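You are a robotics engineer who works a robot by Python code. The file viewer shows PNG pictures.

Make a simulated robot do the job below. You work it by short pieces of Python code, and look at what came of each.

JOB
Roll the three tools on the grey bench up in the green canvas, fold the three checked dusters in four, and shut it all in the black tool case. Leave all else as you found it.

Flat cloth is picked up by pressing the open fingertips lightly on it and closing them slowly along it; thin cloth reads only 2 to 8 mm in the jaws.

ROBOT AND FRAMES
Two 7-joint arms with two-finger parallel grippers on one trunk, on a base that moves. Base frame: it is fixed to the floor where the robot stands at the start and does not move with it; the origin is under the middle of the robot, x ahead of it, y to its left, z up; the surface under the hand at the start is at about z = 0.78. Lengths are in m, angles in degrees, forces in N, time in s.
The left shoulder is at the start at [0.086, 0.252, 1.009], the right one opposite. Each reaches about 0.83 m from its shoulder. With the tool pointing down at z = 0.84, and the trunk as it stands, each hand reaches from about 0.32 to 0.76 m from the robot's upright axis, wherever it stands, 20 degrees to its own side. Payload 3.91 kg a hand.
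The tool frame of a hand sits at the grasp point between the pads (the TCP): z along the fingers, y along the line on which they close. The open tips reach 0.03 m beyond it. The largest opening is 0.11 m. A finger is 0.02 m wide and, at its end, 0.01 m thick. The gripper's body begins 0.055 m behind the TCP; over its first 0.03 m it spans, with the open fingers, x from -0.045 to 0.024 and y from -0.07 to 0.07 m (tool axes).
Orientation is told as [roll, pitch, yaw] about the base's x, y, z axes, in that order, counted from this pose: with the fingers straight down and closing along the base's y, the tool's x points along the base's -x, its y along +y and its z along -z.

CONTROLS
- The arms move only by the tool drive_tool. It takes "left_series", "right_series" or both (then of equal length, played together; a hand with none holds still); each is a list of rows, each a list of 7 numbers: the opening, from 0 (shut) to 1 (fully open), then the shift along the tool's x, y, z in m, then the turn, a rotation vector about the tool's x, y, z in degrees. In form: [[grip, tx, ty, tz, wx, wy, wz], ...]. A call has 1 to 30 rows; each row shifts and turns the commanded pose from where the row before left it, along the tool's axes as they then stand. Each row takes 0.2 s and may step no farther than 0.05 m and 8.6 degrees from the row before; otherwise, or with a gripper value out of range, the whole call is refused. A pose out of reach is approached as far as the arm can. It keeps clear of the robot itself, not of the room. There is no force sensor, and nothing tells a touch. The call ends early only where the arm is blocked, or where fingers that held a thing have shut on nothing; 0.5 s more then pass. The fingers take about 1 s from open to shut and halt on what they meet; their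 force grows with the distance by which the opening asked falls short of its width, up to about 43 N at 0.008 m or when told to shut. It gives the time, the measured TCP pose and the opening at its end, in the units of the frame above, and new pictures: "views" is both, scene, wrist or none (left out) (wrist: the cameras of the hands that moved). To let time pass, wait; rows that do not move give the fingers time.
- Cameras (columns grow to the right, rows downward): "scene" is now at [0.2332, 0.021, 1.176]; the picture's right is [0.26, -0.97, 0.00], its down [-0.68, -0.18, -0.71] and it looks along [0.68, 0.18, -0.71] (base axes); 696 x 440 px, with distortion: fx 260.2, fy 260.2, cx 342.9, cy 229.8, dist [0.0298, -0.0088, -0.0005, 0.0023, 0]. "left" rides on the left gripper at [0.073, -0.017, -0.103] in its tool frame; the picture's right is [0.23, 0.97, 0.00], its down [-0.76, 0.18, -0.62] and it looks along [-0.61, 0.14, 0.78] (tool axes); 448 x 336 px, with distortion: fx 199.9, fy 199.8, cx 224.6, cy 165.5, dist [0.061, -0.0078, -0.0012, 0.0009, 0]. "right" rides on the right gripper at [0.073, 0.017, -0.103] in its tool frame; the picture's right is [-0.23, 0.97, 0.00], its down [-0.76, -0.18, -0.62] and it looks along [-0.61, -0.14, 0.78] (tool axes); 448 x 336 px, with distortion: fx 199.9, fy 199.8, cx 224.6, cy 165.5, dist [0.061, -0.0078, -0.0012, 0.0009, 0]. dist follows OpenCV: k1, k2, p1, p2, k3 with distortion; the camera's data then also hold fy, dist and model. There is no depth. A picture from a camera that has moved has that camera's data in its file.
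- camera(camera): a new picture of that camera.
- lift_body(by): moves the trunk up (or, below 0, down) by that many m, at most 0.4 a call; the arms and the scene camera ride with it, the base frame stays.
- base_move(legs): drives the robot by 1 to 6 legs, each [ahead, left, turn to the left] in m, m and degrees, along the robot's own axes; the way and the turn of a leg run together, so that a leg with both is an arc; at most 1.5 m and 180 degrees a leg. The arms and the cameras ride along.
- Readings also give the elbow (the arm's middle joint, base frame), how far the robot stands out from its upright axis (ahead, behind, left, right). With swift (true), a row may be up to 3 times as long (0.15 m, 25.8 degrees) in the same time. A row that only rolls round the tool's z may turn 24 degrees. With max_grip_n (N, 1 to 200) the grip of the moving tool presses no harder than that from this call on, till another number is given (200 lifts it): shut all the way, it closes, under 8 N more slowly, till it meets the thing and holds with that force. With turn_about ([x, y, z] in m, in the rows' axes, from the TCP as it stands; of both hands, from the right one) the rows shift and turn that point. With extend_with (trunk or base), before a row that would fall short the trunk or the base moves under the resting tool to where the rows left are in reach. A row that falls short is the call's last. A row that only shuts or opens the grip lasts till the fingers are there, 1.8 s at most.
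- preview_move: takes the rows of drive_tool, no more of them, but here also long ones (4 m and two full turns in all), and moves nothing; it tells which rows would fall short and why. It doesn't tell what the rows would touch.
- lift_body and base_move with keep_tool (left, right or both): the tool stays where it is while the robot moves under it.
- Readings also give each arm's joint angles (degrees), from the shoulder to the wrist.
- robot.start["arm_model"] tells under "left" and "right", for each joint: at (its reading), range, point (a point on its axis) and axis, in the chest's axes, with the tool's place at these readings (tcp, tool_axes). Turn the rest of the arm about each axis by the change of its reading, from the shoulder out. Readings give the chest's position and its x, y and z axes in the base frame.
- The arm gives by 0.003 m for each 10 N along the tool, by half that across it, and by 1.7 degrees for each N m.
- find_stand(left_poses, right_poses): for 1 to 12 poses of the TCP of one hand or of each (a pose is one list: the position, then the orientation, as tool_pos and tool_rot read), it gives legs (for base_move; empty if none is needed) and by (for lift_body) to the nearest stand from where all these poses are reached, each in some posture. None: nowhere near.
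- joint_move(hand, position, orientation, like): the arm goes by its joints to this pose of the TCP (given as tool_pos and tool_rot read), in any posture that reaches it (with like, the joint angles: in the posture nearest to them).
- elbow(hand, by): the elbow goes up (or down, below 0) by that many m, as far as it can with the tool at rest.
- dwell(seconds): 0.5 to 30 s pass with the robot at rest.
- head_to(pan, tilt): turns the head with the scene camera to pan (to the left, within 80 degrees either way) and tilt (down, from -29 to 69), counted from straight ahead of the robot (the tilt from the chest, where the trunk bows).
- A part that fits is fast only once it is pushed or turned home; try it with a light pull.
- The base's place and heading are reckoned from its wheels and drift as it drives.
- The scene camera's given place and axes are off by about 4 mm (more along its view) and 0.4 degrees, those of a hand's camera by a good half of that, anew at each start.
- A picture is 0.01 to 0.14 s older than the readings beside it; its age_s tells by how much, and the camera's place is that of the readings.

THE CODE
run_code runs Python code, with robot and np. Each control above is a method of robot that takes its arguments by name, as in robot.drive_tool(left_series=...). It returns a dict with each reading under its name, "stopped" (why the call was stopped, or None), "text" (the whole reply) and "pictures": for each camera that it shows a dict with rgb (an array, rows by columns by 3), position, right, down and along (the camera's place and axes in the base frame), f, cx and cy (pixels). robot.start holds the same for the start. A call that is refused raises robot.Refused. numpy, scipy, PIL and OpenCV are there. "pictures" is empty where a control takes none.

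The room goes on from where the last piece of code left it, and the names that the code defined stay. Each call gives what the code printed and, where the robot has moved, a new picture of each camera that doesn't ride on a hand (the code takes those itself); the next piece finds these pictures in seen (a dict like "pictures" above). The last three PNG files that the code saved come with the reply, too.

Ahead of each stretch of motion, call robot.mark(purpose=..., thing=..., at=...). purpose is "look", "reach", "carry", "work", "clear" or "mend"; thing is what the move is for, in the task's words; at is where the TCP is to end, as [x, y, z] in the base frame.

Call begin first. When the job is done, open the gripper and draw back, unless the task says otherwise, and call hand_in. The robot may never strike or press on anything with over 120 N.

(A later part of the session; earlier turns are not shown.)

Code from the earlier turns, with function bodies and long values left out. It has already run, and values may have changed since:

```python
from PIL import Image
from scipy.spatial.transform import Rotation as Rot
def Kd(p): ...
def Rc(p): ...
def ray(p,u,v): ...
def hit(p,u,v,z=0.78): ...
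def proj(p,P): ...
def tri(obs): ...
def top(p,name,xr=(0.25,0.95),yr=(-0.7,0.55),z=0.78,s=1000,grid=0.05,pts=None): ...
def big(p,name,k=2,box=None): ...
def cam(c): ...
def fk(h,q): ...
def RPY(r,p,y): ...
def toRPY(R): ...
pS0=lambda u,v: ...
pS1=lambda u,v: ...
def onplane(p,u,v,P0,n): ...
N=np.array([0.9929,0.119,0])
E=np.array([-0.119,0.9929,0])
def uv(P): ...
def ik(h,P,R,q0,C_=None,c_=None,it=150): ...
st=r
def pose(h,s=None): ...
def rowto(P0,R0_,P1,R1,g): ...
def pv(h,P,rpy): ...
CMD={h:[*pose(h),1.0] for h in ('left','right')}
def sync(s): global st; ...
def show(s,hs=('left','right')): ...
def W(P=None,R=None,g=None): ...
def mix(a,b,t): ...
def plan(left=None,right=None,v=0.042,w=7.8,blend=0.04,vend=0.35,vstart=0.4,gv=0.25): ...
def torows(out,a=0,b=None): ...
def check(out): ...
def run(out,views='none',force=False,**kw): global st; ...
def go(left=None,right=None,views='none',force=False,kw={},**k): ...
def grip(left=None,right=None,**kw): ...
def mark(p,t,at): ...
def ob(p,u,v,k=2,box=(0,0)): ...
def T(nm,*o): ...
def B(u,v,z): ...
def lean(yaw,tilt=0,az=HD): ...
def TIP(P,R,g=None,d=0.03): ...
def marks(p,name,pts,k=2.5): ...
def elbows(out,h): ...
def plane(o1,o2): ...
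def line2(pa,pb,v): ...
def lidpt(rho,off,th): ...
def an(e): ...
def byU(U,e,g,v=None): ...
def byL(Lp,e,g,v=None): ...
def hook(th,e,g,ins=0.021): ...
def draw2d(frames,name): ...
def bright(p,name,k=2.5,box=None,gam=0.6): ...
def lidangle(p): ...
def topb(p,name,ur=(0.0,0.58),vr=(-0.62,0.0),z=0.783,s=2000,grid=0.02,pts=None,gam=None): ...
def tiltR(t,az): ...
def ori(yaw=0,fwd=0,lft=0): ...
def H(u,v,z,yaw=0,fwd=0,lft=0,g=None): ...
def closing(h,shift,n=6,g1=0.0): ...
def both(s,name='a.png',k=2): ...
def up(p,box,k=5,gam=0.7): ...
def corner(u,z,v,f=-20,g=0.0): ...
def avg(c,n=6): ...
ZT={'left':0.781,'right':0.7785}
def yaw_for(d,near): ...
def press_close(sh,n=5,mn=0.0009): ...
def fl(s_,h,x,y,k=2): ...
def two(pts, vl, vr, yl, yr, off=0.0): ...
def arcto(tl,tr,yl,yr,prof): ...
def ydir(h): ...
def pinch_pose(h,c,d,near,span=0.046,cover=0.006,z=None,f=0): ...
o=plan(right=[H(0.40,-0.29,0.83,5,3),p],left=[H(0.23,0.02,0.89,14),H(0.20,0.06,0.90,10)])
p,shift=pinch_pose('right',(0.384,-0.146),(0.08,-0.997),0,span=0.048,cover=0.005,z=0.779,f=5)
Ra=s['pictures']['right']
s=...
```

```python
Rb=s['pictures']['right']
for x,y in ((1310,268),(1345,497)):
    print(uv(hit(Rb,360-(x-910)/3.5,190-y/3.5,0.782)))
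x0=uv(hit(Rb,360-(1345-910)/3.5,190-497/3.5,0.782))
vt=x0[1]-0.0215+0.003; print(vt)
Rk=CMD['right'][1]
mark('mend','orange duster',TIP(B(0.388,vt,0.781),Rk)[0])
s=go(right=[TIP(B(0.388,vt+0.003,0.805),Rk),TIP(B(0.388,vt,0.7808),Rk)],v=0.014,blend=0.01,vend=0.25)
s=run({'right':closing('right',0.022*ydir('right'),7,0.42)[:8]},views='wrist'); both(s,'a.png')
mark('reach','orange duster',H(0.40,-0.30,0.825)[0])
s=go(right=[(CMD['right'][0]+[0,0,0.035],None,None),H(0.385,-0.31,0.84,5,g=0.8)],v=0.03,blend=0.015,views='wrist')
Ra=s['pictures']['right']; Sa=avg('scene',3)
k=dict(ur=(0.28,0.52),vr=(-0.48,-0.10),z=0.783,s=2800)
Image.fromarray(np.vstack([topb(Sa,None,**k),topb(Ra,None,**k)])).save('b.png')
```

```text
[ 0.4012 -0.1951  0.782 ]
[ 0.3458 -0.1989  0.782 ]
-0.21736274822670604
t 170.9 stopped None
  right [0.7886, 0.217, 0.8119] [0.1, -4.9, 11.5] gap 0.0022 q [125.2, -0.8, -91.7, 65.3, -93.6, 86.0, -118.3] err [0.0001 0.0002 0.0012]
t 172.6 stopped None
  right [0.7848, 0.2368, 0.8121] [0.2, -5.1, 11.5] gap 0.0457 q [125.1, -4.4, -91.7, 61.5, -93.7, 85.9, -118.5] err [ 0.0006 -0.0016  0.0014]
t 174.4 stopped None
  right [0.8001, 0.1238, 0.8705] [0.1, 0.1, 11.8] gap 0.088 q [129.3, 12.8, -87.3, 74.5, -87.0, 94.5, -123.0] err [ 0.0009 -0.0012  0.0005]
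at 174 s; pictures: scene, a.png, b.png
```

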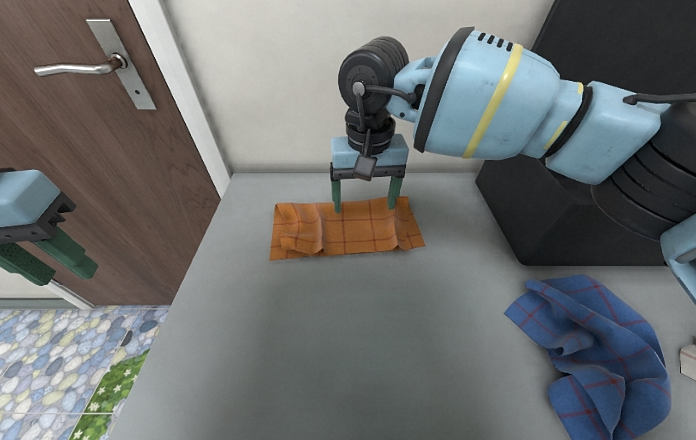

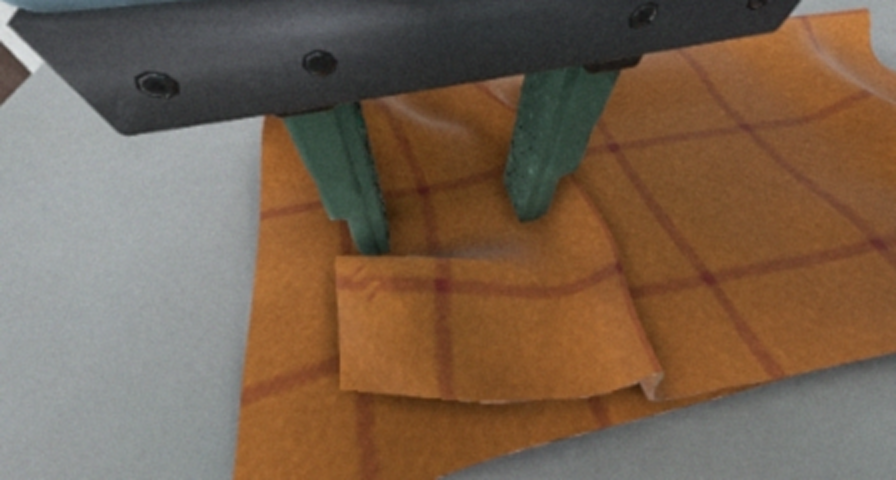

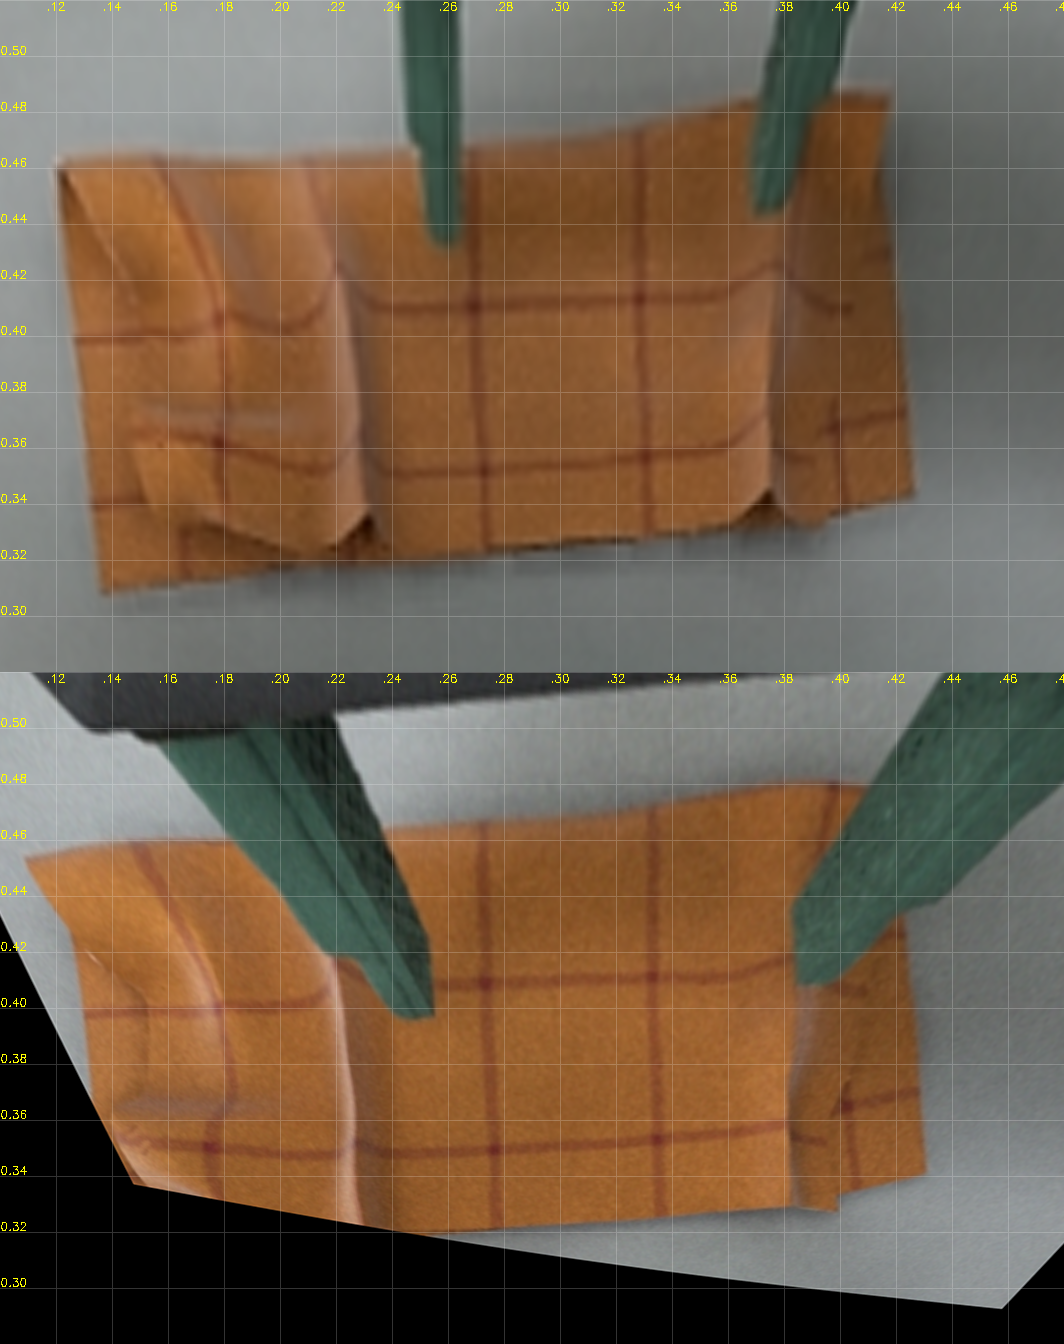

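```python
import inspect
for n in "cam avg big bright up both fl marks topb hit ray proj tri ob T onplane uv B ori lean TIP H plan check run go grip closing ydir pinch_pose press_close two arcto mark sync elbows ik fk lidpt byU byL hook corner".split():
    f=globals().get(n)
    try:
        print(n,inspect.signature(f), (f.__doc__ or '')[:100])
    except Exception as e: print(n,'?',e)
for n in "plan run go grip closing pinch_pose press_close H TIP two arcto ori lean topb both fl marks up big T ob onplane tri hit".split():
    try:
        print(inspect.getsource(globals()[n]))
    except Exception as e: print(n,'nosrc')
print(CMD); print(st if not isinstance(st,dict) else list(st.keys()))
p=cam('scene'); big(p,'s.png')
```

```text
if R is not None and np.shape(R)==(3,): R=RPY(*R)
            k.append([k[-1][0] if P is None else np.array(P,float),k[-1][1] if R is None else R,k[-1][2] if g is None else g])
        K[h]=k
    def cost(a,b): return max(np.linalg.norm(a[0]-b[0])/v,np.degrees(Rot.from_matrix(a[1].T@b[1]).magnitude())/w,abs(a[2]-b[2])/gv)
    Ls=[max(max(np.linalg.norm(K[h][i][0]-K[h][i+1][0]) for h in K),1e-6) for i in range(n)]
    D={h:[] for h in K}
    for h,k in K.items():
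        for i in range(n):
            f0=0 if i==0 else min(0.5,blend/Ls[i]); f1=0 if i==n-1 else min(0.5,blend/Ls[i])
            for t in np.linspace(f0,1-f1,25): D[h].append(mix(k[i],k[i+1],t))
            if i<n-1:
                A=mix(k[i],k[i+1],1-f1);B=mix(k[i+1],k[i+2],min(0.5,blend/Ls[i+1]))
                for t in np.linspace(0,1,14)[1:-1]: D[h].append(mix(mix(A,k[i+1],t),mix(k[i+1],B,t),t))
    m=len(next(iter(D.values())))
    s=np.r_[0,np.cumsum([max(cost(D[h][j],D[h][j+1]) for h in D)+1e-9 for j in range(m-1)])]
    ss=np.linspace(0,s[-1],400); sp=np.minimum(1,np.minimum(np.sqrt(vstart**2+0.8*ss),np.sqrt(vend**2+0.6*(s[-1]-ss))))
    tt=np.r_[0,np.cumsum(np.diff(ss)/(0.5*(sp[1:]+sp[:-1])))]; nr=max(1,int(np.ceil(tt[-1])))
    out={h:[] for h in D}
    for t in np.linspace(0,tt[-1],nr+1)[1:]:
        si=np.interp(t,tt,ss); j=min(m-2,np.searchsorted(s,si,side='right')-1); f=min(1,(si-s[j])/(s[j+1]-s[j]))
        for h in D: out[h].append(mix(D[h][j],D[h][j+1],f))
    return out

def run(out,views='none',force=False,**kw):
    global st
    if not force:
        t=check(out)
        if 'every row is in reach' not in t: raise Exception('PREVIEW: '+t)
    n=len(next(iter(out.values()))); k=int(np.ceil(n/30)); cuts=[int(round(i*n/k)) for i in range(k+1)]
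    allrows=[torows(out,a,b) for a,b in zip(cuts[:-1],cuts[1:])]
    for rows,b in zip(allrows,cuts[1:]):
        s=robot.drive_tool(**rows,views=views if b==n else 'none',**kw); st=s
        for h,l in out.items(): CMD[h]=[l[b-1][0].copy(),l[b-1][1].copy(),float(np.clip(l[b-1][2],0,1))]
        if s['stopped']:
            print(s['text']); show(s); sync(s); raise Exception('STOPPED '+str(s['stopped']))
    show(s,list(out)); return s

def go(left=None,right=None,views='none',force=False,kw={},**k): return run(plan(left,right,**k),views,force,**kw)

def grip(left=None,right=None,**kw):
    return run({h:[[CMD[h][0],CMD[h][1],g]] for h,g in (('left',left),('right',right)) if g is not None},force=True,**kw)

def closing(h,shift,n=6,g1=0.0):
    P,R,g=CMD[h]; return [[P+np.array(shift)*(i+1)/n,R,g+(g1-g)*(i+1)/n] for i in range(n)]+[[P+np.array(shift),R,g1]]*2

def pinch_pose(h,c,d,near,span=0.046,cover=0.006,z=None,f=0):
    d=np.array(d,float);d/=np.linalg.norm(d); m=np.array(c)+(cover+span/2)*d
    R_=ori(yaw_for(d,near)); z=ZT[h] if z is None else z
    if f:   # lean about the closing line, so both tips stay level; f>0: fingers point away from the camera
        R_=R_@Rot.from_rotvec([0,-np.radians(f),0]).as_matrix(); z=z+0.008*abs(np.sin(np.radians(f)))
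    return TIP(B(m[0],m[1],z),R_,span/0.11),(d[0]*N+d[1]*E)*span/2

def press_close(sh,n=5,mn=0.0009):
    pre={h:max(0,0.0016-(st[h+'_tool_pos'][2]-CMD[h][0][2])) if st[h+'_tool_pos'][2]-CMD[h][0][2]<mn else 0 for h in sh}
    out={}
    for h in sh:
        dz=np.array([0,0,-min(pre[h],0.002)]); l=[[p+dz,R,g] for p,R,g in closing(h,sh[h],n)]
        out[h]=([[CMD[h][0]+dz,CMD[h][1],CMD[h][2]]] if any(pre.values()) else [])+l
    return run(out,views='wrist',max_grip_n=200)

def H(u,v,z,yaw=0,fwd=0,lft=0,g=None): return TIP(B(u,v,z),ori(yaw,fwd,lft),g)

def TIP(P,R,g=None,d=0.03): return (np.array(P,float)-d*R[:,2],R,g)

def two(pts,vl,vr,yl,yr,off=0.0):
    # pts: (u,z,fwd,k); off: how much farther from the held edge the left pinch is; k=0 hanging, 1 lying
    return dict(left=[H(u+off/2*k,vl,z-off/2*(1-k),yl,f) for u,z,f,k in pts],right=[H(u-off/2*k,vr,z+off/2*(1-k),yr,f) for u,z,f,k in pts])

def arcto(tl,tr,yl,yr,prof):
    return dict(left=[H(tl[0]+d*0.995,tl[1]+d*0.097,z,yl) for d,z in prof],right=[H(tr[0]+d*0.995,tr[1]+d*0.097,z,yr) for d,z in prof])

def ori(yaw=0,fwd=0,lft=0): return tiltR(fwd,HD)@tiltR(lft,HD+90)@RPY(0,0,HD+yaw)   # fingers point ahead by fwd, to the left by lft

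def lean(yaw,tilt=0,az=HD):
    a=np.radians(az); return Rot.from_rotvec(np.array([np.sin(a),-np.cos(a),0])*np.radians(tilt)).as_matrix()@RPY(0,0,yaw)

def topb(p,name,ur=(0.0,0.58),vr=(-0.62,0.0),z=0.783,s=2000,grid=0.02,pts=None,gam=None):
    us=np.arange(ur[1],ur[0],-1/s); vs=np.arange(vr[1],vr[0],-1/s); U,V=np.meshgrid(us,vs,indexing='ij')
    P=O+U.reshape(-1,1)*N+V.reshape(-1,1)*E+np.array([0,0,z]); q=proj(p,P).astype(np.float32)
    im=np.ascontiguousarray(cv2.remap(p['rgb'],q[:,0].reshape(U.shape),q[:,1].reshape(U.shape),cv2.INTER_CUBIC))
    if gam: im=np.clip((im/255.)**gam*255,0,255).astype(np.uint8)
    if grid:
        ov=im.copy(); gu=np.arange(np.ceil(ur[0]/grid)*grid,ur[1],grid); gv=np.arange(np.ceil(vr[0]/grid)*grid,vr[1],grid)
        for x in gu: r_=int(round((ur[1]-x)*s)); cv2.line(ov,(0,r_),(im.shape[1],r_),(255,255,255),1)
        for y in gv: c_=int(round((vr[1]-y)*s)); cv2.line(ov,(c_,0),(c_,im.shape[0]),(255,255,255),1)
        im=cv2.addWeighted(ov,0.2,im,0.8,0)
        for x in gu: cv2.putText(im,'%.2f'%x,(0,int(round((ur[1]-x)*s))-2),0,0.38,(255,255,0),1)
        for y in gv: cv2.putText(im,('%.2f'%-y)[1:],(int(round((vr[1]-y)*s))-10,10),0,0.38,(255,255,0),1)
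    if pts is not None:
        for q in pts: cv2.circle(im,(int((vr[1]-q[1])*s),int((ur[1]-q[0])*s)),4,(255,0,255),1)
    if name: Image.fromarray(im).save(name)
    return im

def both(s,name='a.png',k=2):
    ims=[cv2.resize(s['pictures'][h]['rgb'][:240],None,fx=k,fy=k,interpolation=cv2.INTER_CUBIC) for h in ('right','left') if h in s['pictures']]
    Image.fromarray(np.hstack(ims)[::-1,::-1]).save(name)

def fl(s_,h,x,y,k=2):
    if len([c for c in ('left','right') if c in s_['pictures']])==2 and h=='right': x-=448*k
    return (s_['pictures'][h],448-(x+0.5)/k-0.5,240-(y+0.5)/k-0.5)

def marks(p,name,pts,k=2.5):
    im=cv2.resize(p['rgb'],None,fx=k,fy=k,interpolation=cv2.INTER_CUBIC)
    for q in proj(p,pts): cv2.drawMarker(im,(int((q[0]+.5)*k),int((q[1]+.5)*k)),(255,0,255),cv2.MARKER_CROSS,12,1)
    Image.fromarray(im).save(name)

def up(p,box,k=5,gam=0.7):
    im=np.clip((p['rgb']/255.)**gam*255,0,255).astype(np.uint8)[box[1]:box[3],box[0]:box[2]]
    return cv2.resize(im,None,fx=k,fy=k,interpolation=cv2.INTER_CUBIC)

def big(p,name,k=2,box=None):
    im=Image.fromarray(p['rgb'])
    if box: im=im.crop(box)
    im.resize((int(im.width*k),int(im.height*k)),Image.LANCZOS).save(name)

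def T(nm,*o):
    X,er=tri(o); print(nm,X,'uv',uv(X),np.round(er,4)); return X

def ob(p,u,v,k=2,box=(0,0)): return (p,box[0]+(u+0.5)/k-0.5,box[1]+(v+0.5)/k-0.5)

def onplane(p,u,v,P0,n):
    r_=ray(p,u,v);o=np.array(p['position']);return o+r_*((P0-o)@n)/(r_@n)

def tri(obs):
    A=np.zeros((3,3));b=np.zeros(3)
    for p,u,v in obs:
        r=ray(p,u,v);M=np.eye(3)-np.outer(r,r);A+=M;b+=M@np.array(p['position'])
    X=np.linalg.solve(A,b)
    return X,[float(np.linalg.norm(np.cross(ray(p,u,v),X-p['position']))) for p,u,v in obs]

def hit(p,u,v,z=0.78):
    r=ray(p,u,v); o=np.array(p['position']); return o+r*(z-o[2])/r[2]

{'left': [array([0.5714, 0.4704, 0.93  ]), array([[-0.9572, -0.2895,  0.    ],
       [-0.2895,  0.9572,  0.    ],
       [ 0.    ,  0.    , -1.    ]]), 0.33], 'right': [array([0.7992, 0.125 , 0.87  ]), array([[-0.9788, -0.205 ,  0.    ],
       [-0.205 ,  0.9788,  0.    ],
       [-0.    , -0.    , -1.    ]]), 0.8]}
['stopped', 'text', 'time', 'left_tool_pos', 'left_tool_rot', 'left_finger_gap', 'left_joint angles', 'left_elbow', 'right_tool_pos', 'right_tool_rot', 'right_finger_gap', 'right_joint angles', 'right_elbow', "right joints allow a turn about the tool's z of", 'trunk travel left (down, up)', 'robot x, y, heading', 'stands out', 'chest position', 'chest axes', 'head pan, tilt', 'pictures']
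at 174 s; pictures: s.png
```

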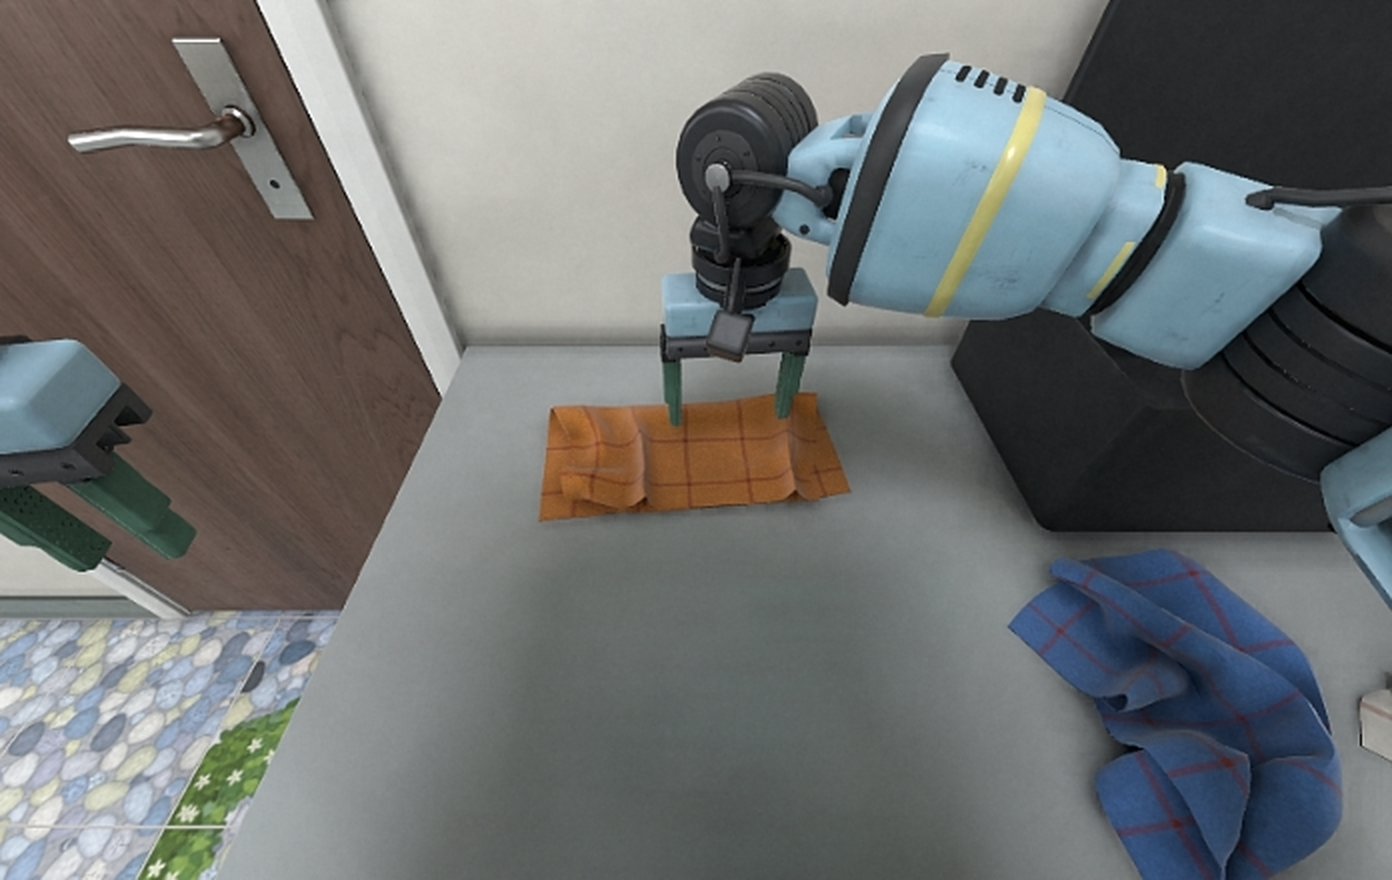

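```python
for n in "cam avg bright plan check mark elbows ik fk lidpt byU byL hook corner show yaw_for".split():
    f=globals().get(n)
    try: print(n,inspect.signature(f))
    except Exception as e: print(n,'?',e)
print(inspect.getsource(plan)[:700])
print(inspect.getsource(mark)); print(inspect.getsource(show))
pr=avg('right',3); big(pr,'r.png',2.5)
ps=avg('scene',4); topb(ps,'t.png',(0.26,0.54),(-0.48,-0.08),s=3000,gam=0.8)
```

```text
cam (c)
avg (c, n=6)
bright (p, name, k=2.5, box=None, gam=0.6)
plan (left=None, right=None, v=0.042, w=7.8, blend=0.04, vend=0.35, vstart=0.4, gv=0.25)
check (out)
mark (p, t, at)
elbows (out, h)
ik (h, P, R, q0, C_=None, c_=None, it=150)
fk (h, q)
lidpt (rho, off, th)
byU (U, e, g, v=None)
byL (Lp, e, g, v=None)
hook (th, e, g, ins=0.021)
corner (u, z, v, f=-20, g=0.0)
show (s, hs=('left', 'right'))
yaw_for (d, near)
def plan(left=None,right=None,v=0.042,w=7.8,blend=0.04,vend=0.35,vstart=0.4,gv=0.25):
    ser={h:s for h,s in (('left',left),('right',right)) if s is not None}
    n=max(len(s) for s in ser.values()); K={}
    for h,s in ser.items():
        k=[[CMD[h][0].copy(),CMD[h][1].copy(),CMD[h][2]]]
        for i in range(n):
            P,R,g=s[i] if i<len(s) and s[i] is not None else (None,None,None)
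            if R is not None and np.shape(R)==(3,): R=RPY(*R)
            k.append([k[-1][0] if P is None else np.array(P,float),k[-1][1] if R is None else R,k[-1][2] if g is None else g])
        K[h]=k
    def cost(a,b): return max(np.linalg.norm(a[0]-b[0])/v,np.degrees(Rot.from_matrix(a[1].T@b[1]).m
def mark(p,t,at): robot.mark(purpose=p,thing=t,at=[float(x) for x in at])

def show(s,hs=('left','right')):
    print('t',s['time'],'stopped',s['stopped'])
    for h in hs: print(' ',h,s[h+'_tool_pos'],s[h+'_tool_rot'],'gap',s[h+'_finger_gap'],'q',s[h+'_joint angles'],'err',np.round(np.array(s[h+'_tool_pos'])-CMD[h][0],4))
at 174 s; pictures: r.png, t.png
```

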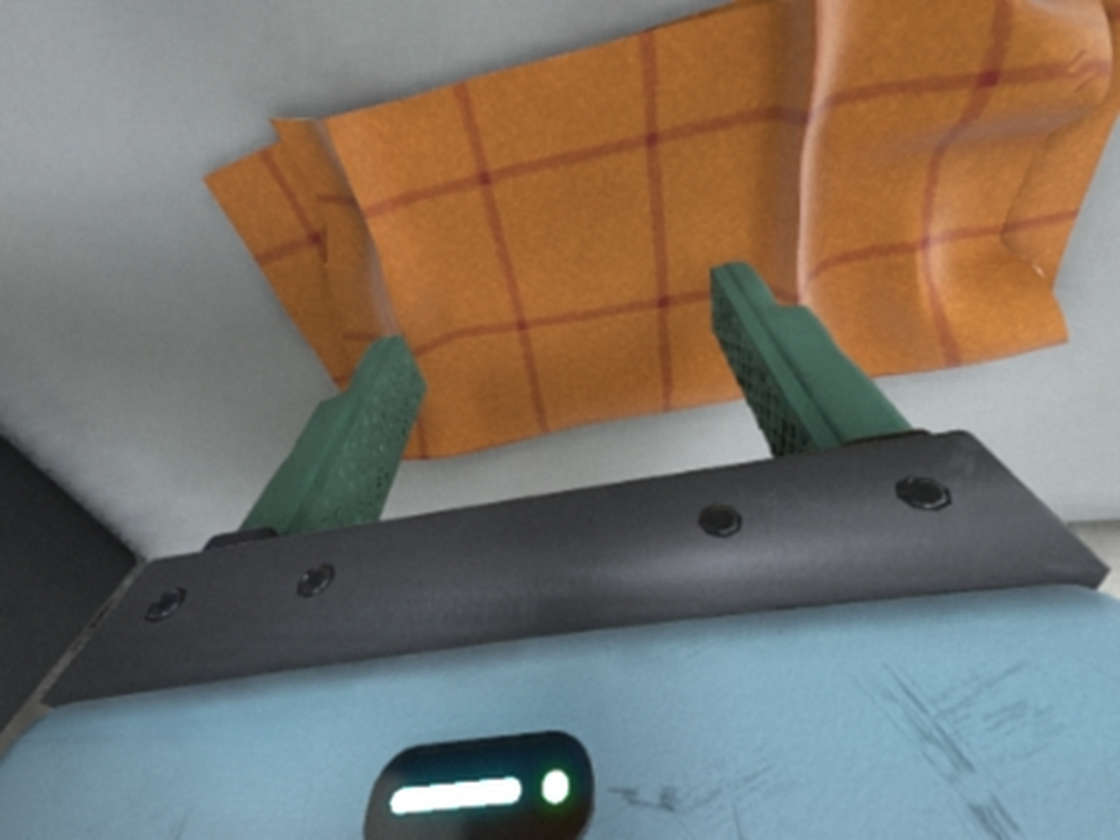

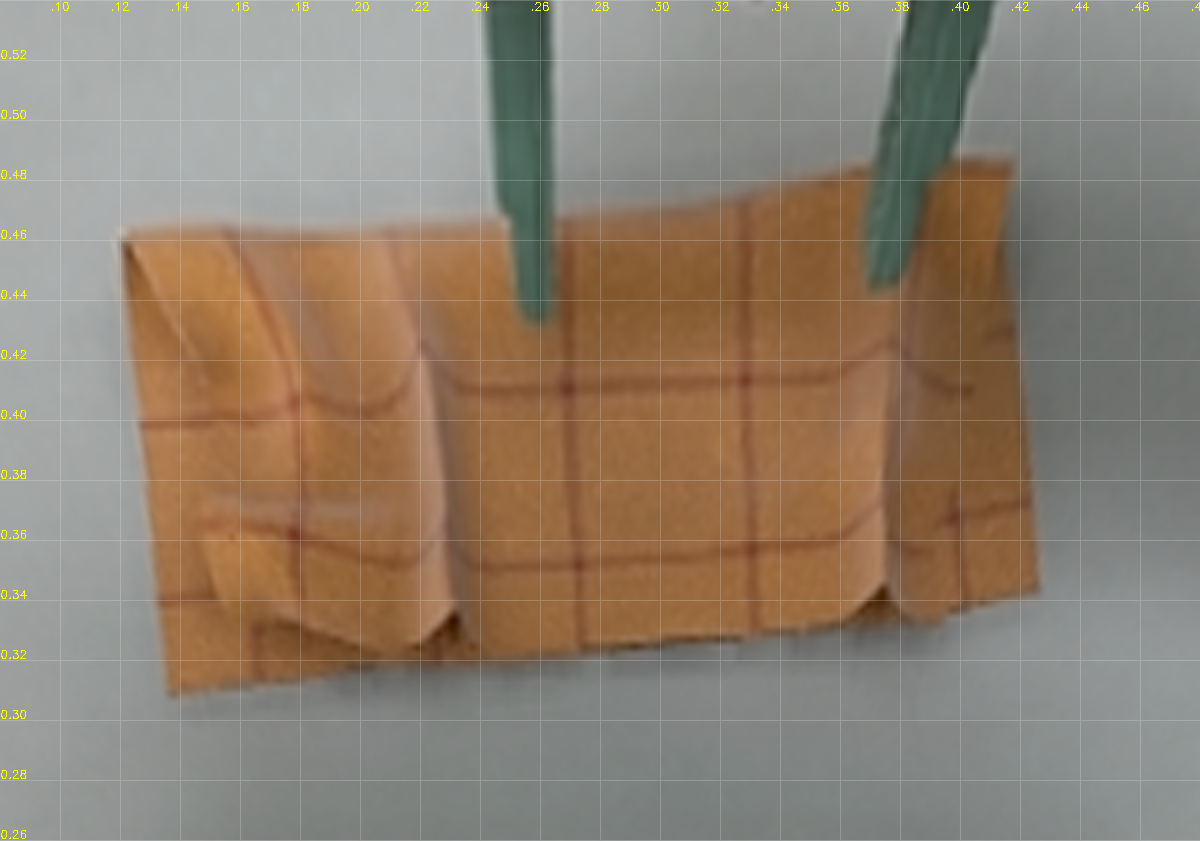

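```python
c=(0.395,-0.278)
tg=H(c[0],c[1],0.7802,4,g=0.076/0.11)
mark('reach','orange duster',tg[0])
s=go(right=[H(c[0],c[1],0.805,4,g=0.076/0.11),tg],views='wrist',vend=0.15,blend=0.015)
big(s['pictures']['right'],'r.png',2.5)
```

```text
t 176.1 stopped None
  right [0.8057, 0.1577, 0.8109] [0.2, 0.2, 10.8] gap 0.076 q [124.1, 6.7, -89.9, 67.3, -90.7, 89.5, -123.3] err [ 0.0004 -0.0003  0.0007]
at 176 s; pictures: scene, r.png
```

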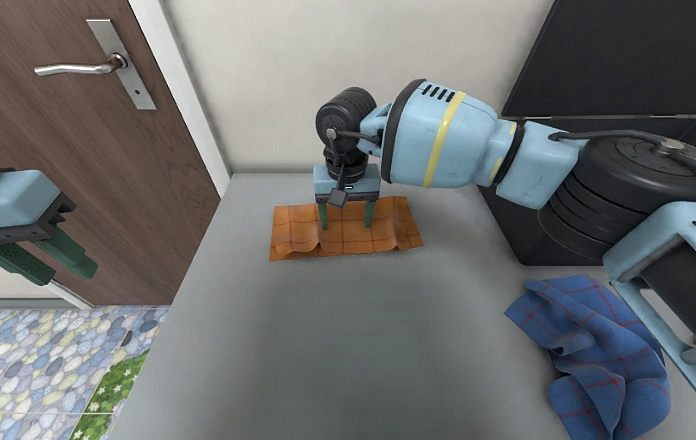

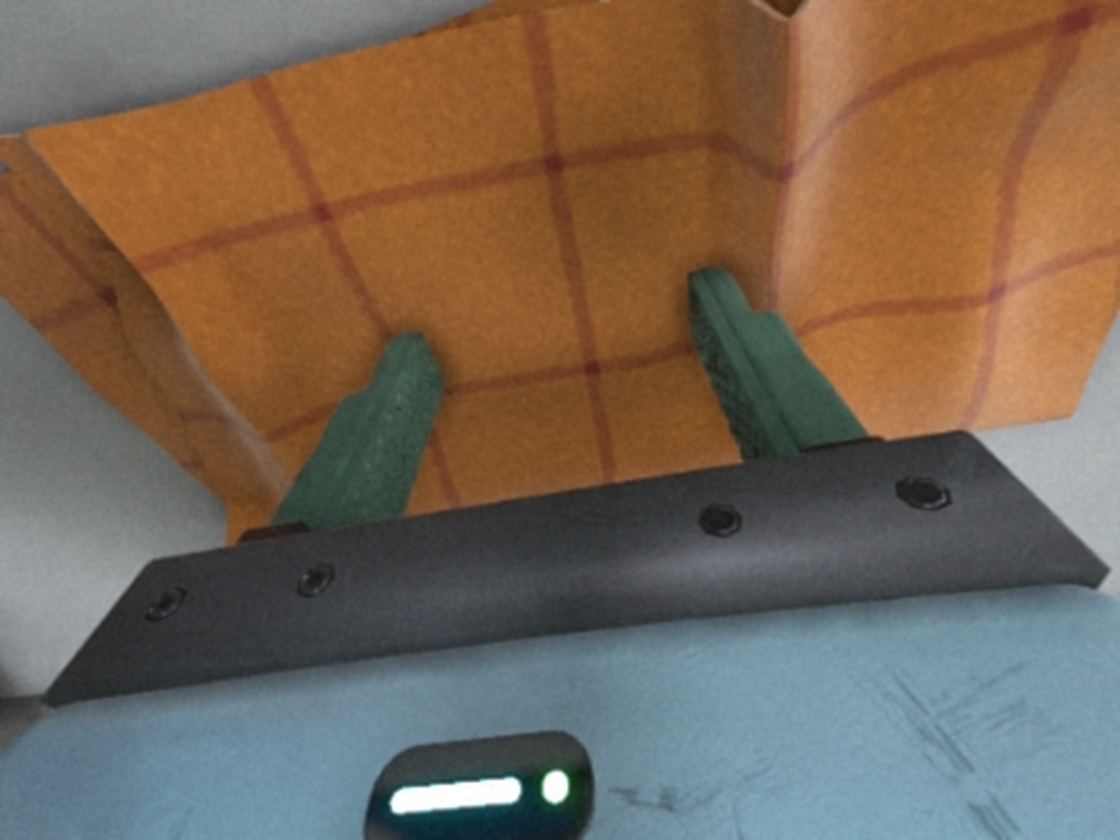

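```python
mark('work','orange duster',CMD['right'][0])
P,R,g=CMD['right']; dz=np.array([0,0,-0.0012])
l=[[P+dz,R,g]]+[[P+dz,R,g+(0.04/0.11-g)*(i+1)/8] for i in range(8)]
s=run({'right':l},views='wrist',max_grip_n=200)
big(s['pictures']['right'],'r.png',2.5)
ps=avg('scene',4); topb(ps,'t.png',(0.26,0.54),(-0.48,-0.08),s=3000,gam=0.8)
```

```text
t 178.6 stopped None
  right [0.8055, 0.1579, 0.8108] [0.1, 0.2, 11.0] gap 0.0395 q [124.1, 6.7, -90.0, 67.3, -90.7, 89.5, -123.4] err [ 0.0002 -0.0001  0.0018]
at 179 s; pictures: scene, r.png, t.png
```

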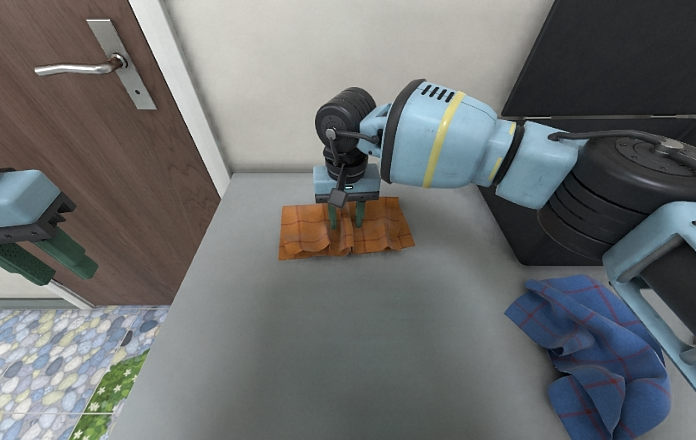

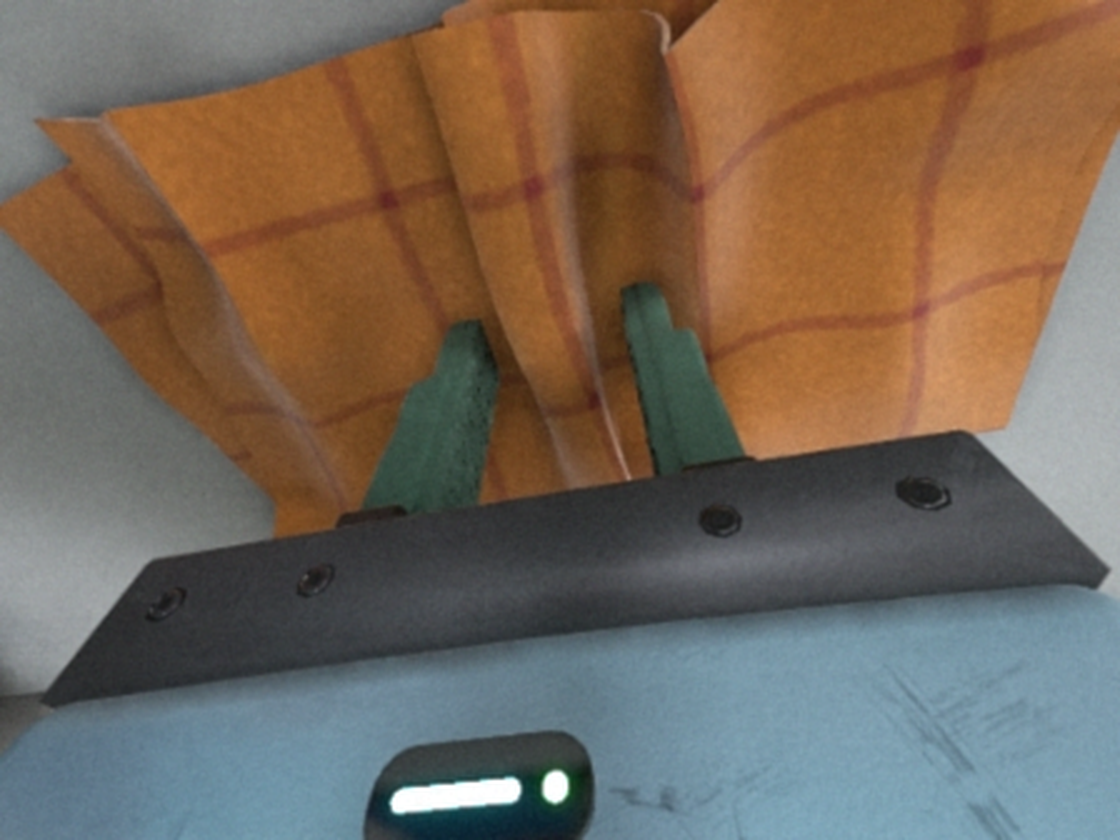

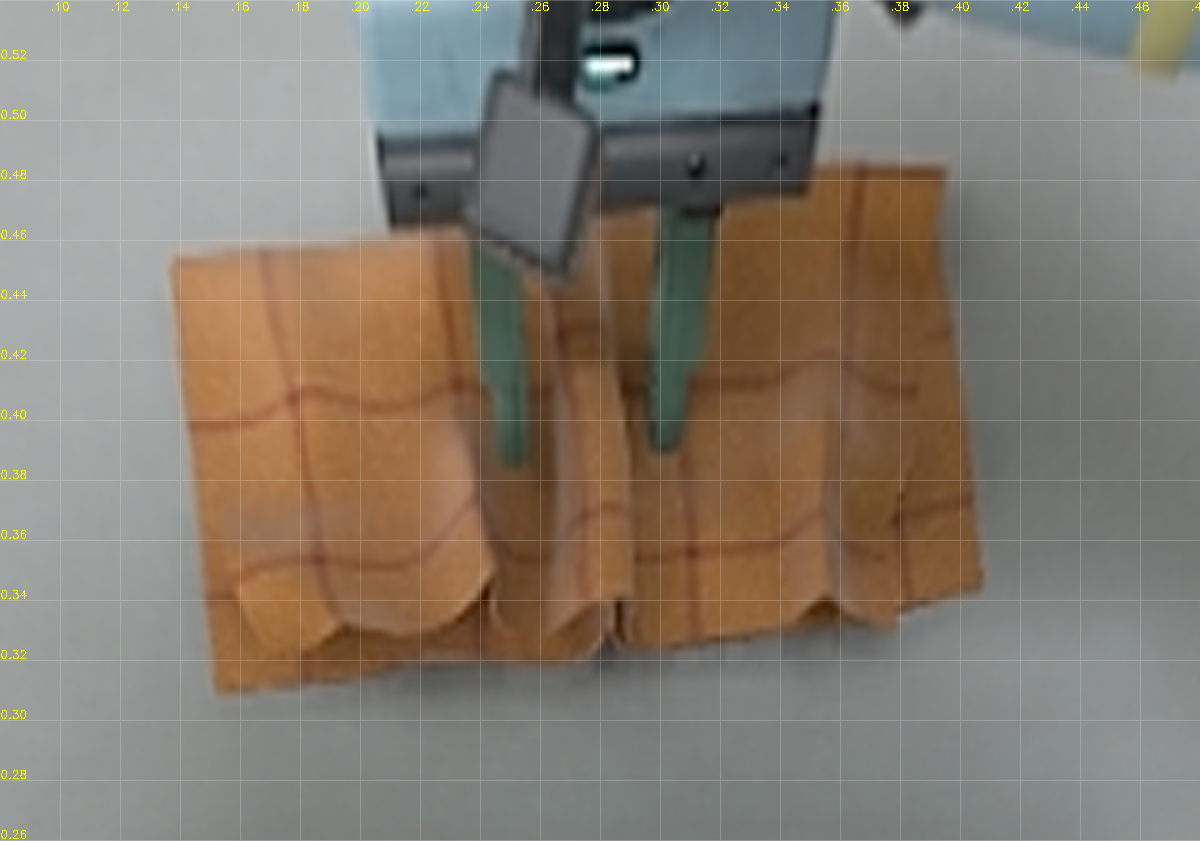

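```python
s=run({'right':closing('right',[0,0,0],8)},views='wrist',max_grip_n=200)
print(s['right_finger_gap'])
big(s['pictures']['right'],'r0.png',2)
if s['right_finger_gap']>0.002:
    tg=H(c[0],c[1],0.83,4,g=0)
    mark('work','orange duster',tg[0])
    s=go(right=[tg],views='wrist',v=0.015,vstart=0.3)
    big(s['pictures']['right'],'r.png',2)
ps=avg('scene',4); big(ps,'s.png',4,(230,130,470,300))
```

```text
t 182.2 stopped None
  right [0.8052, 0.1576, 0.8121] [0.1, -0.2, 10.8] gap 0.0077 q [124.2, 6.8, -90.0, 67.8, -90.9, 89.4, -122.9] err [-0.0001 -0.0004  0.0031]
0.0077
t 183.5 stopped None
  right [0.8055, 0.1572, 0.8597] [-0.2, -0.1, 10.9] gap 0.0037 q [128.3, 6.5, -87.7, 67.1, -88.4, 93.8, -123.3] err [ 0.0002 -0.0008 -0.0003]
at 184 s; pictures: scene, r0.png, r.png, s.png
```

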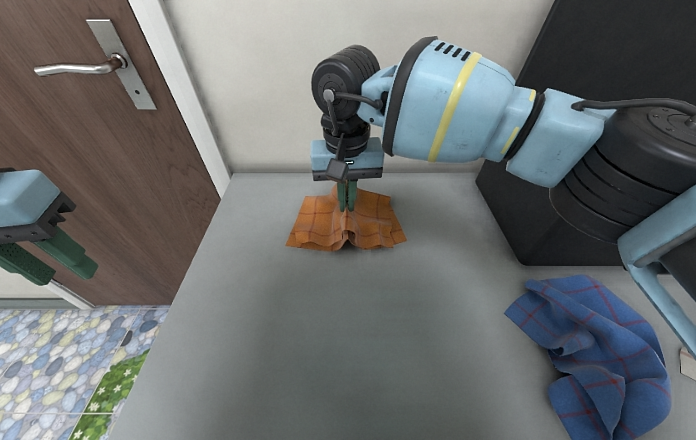

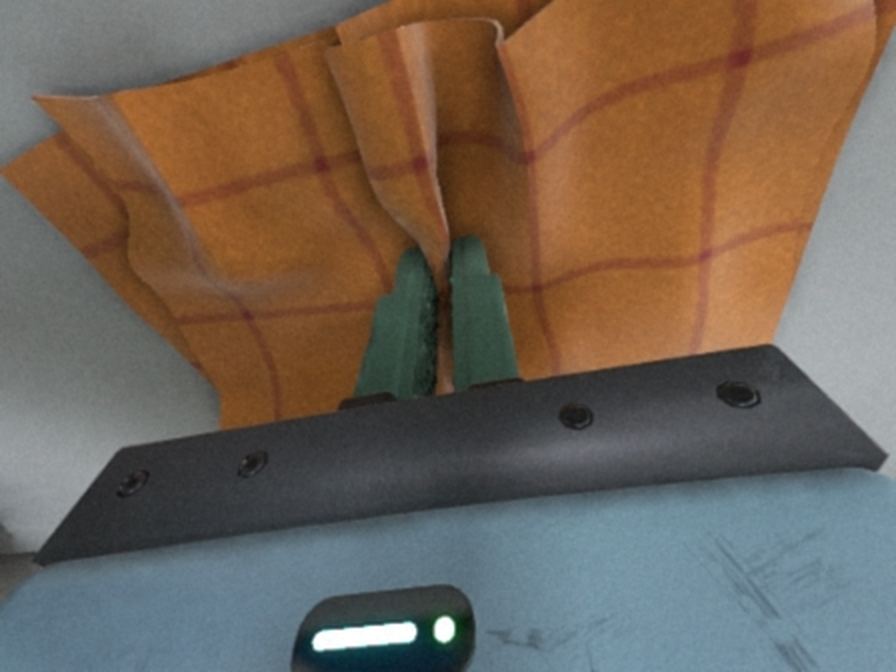

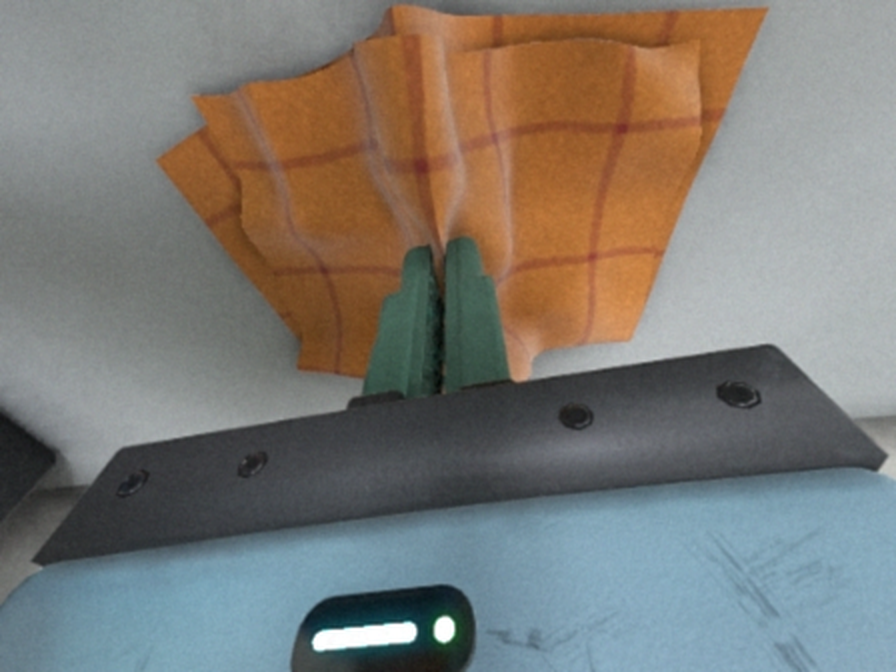

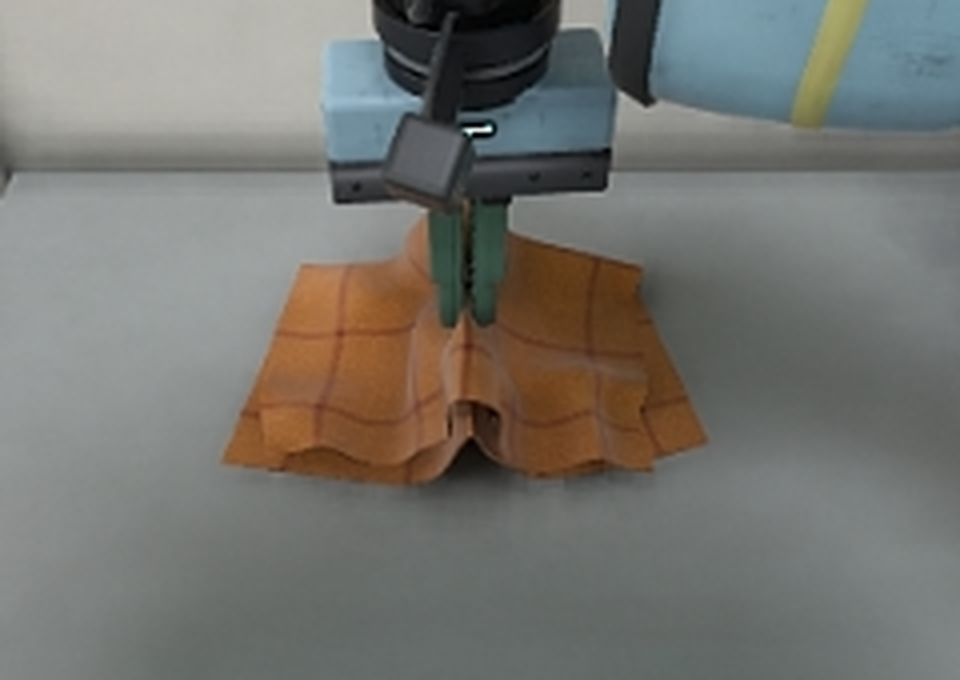

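```python
pr=avg('right',4); pl=avg('left',4)
Image.fromarray(up(pr,(130,0,330,220),5,0.75)).save('r.png')
big(pl,'l.png',2)
topb(ps,'t.png',(0.26,0.54),(-0.48,-0.08),s=3000,gam=0.8)
for z in (0.0,0.01,0.02,0.03):
    P=st['right_tool_pos']+CMD['right'][1]@np.array([0.01,0,0.03-z]); print(z,(proj(pr,[P])[0]-[130,0])*5)
```

```text
0.0 [461.0314 605.8138]
0.01 [460.1162 639.2252]
0.02 [459.0922 676.5917]
0.03 [457.9381 718.6809]
at 184 s; pictures: r.png, l.png, t.png
```

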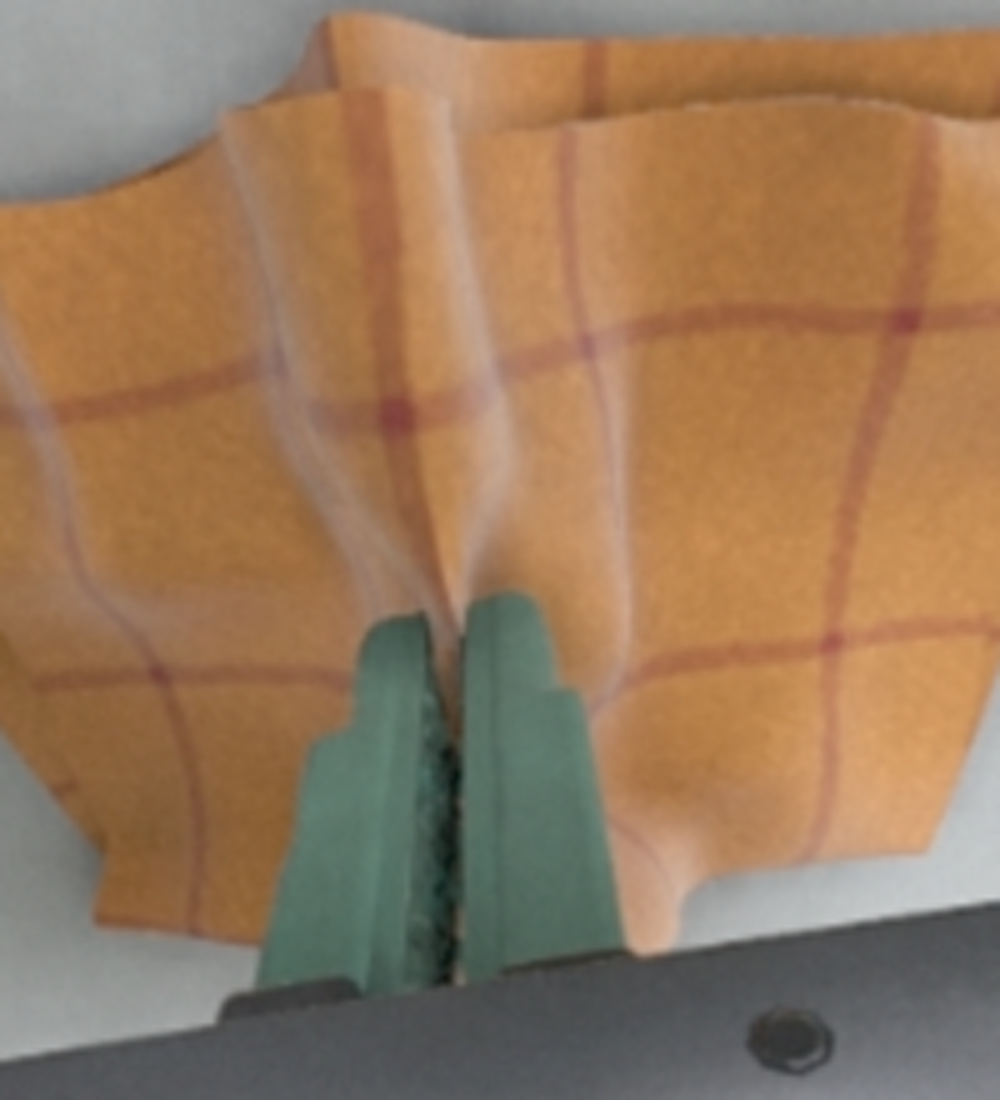

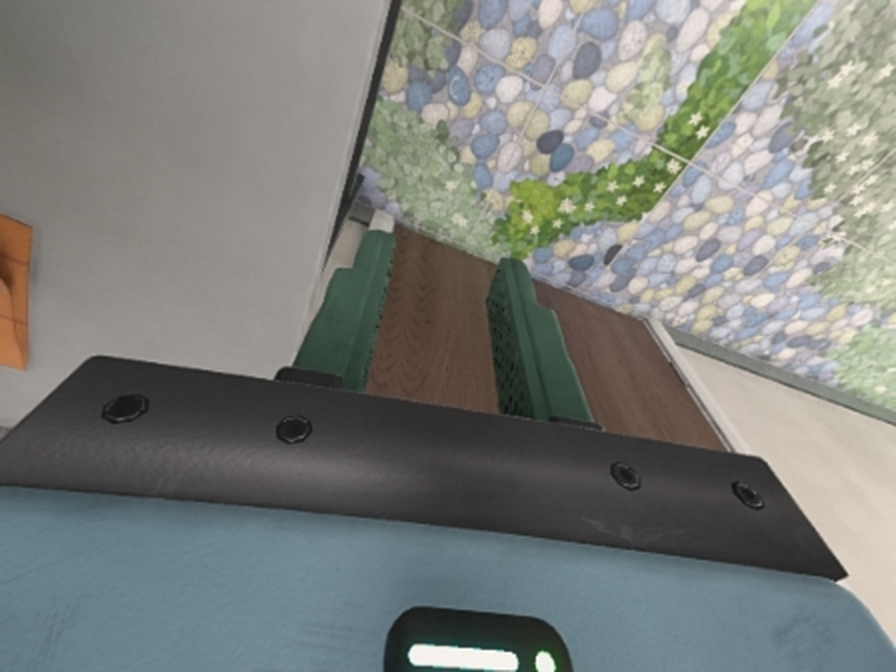

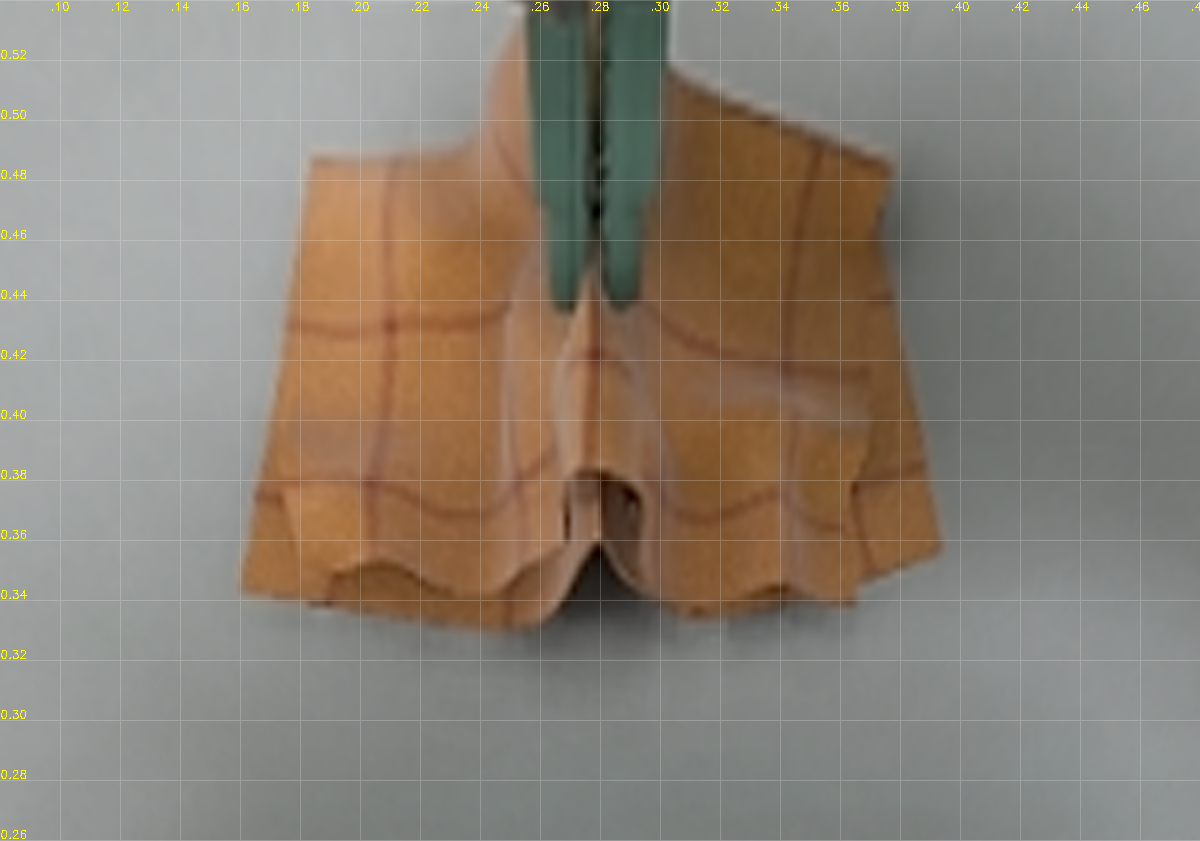

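```python
c=(0.405,-0.278)
tg=H(c[0],c[1],0.795,3,g=0.07/0.11)
mark('mend','orange duster',tg[0])
s=go(right=[H(0.397,c[1],0.822,4,g=0.03/0.11),tg],views='wrist',v=0.015,gv=0.12,blend=0.01)
big(s['pictures']['right'],'r.png',2)
ps=avg('scene',4); topb(ps,'t.png',(0.26,0.54),(-0.48,-0.08),s=3000,gam=0.8)
```

```text
t 185.6 stopped None
  right [0.8161, 0.1583, 0.8241] [-0.3, 0.1, 10.2] gap 0.07 q [125.2, 5.4, -89.2, 63.8, -90.4, 91.0, -124.8] err [ 0.0009 -0.0009 -0.0009]
at 186 s; pictures: scene, r.png, t.png
```

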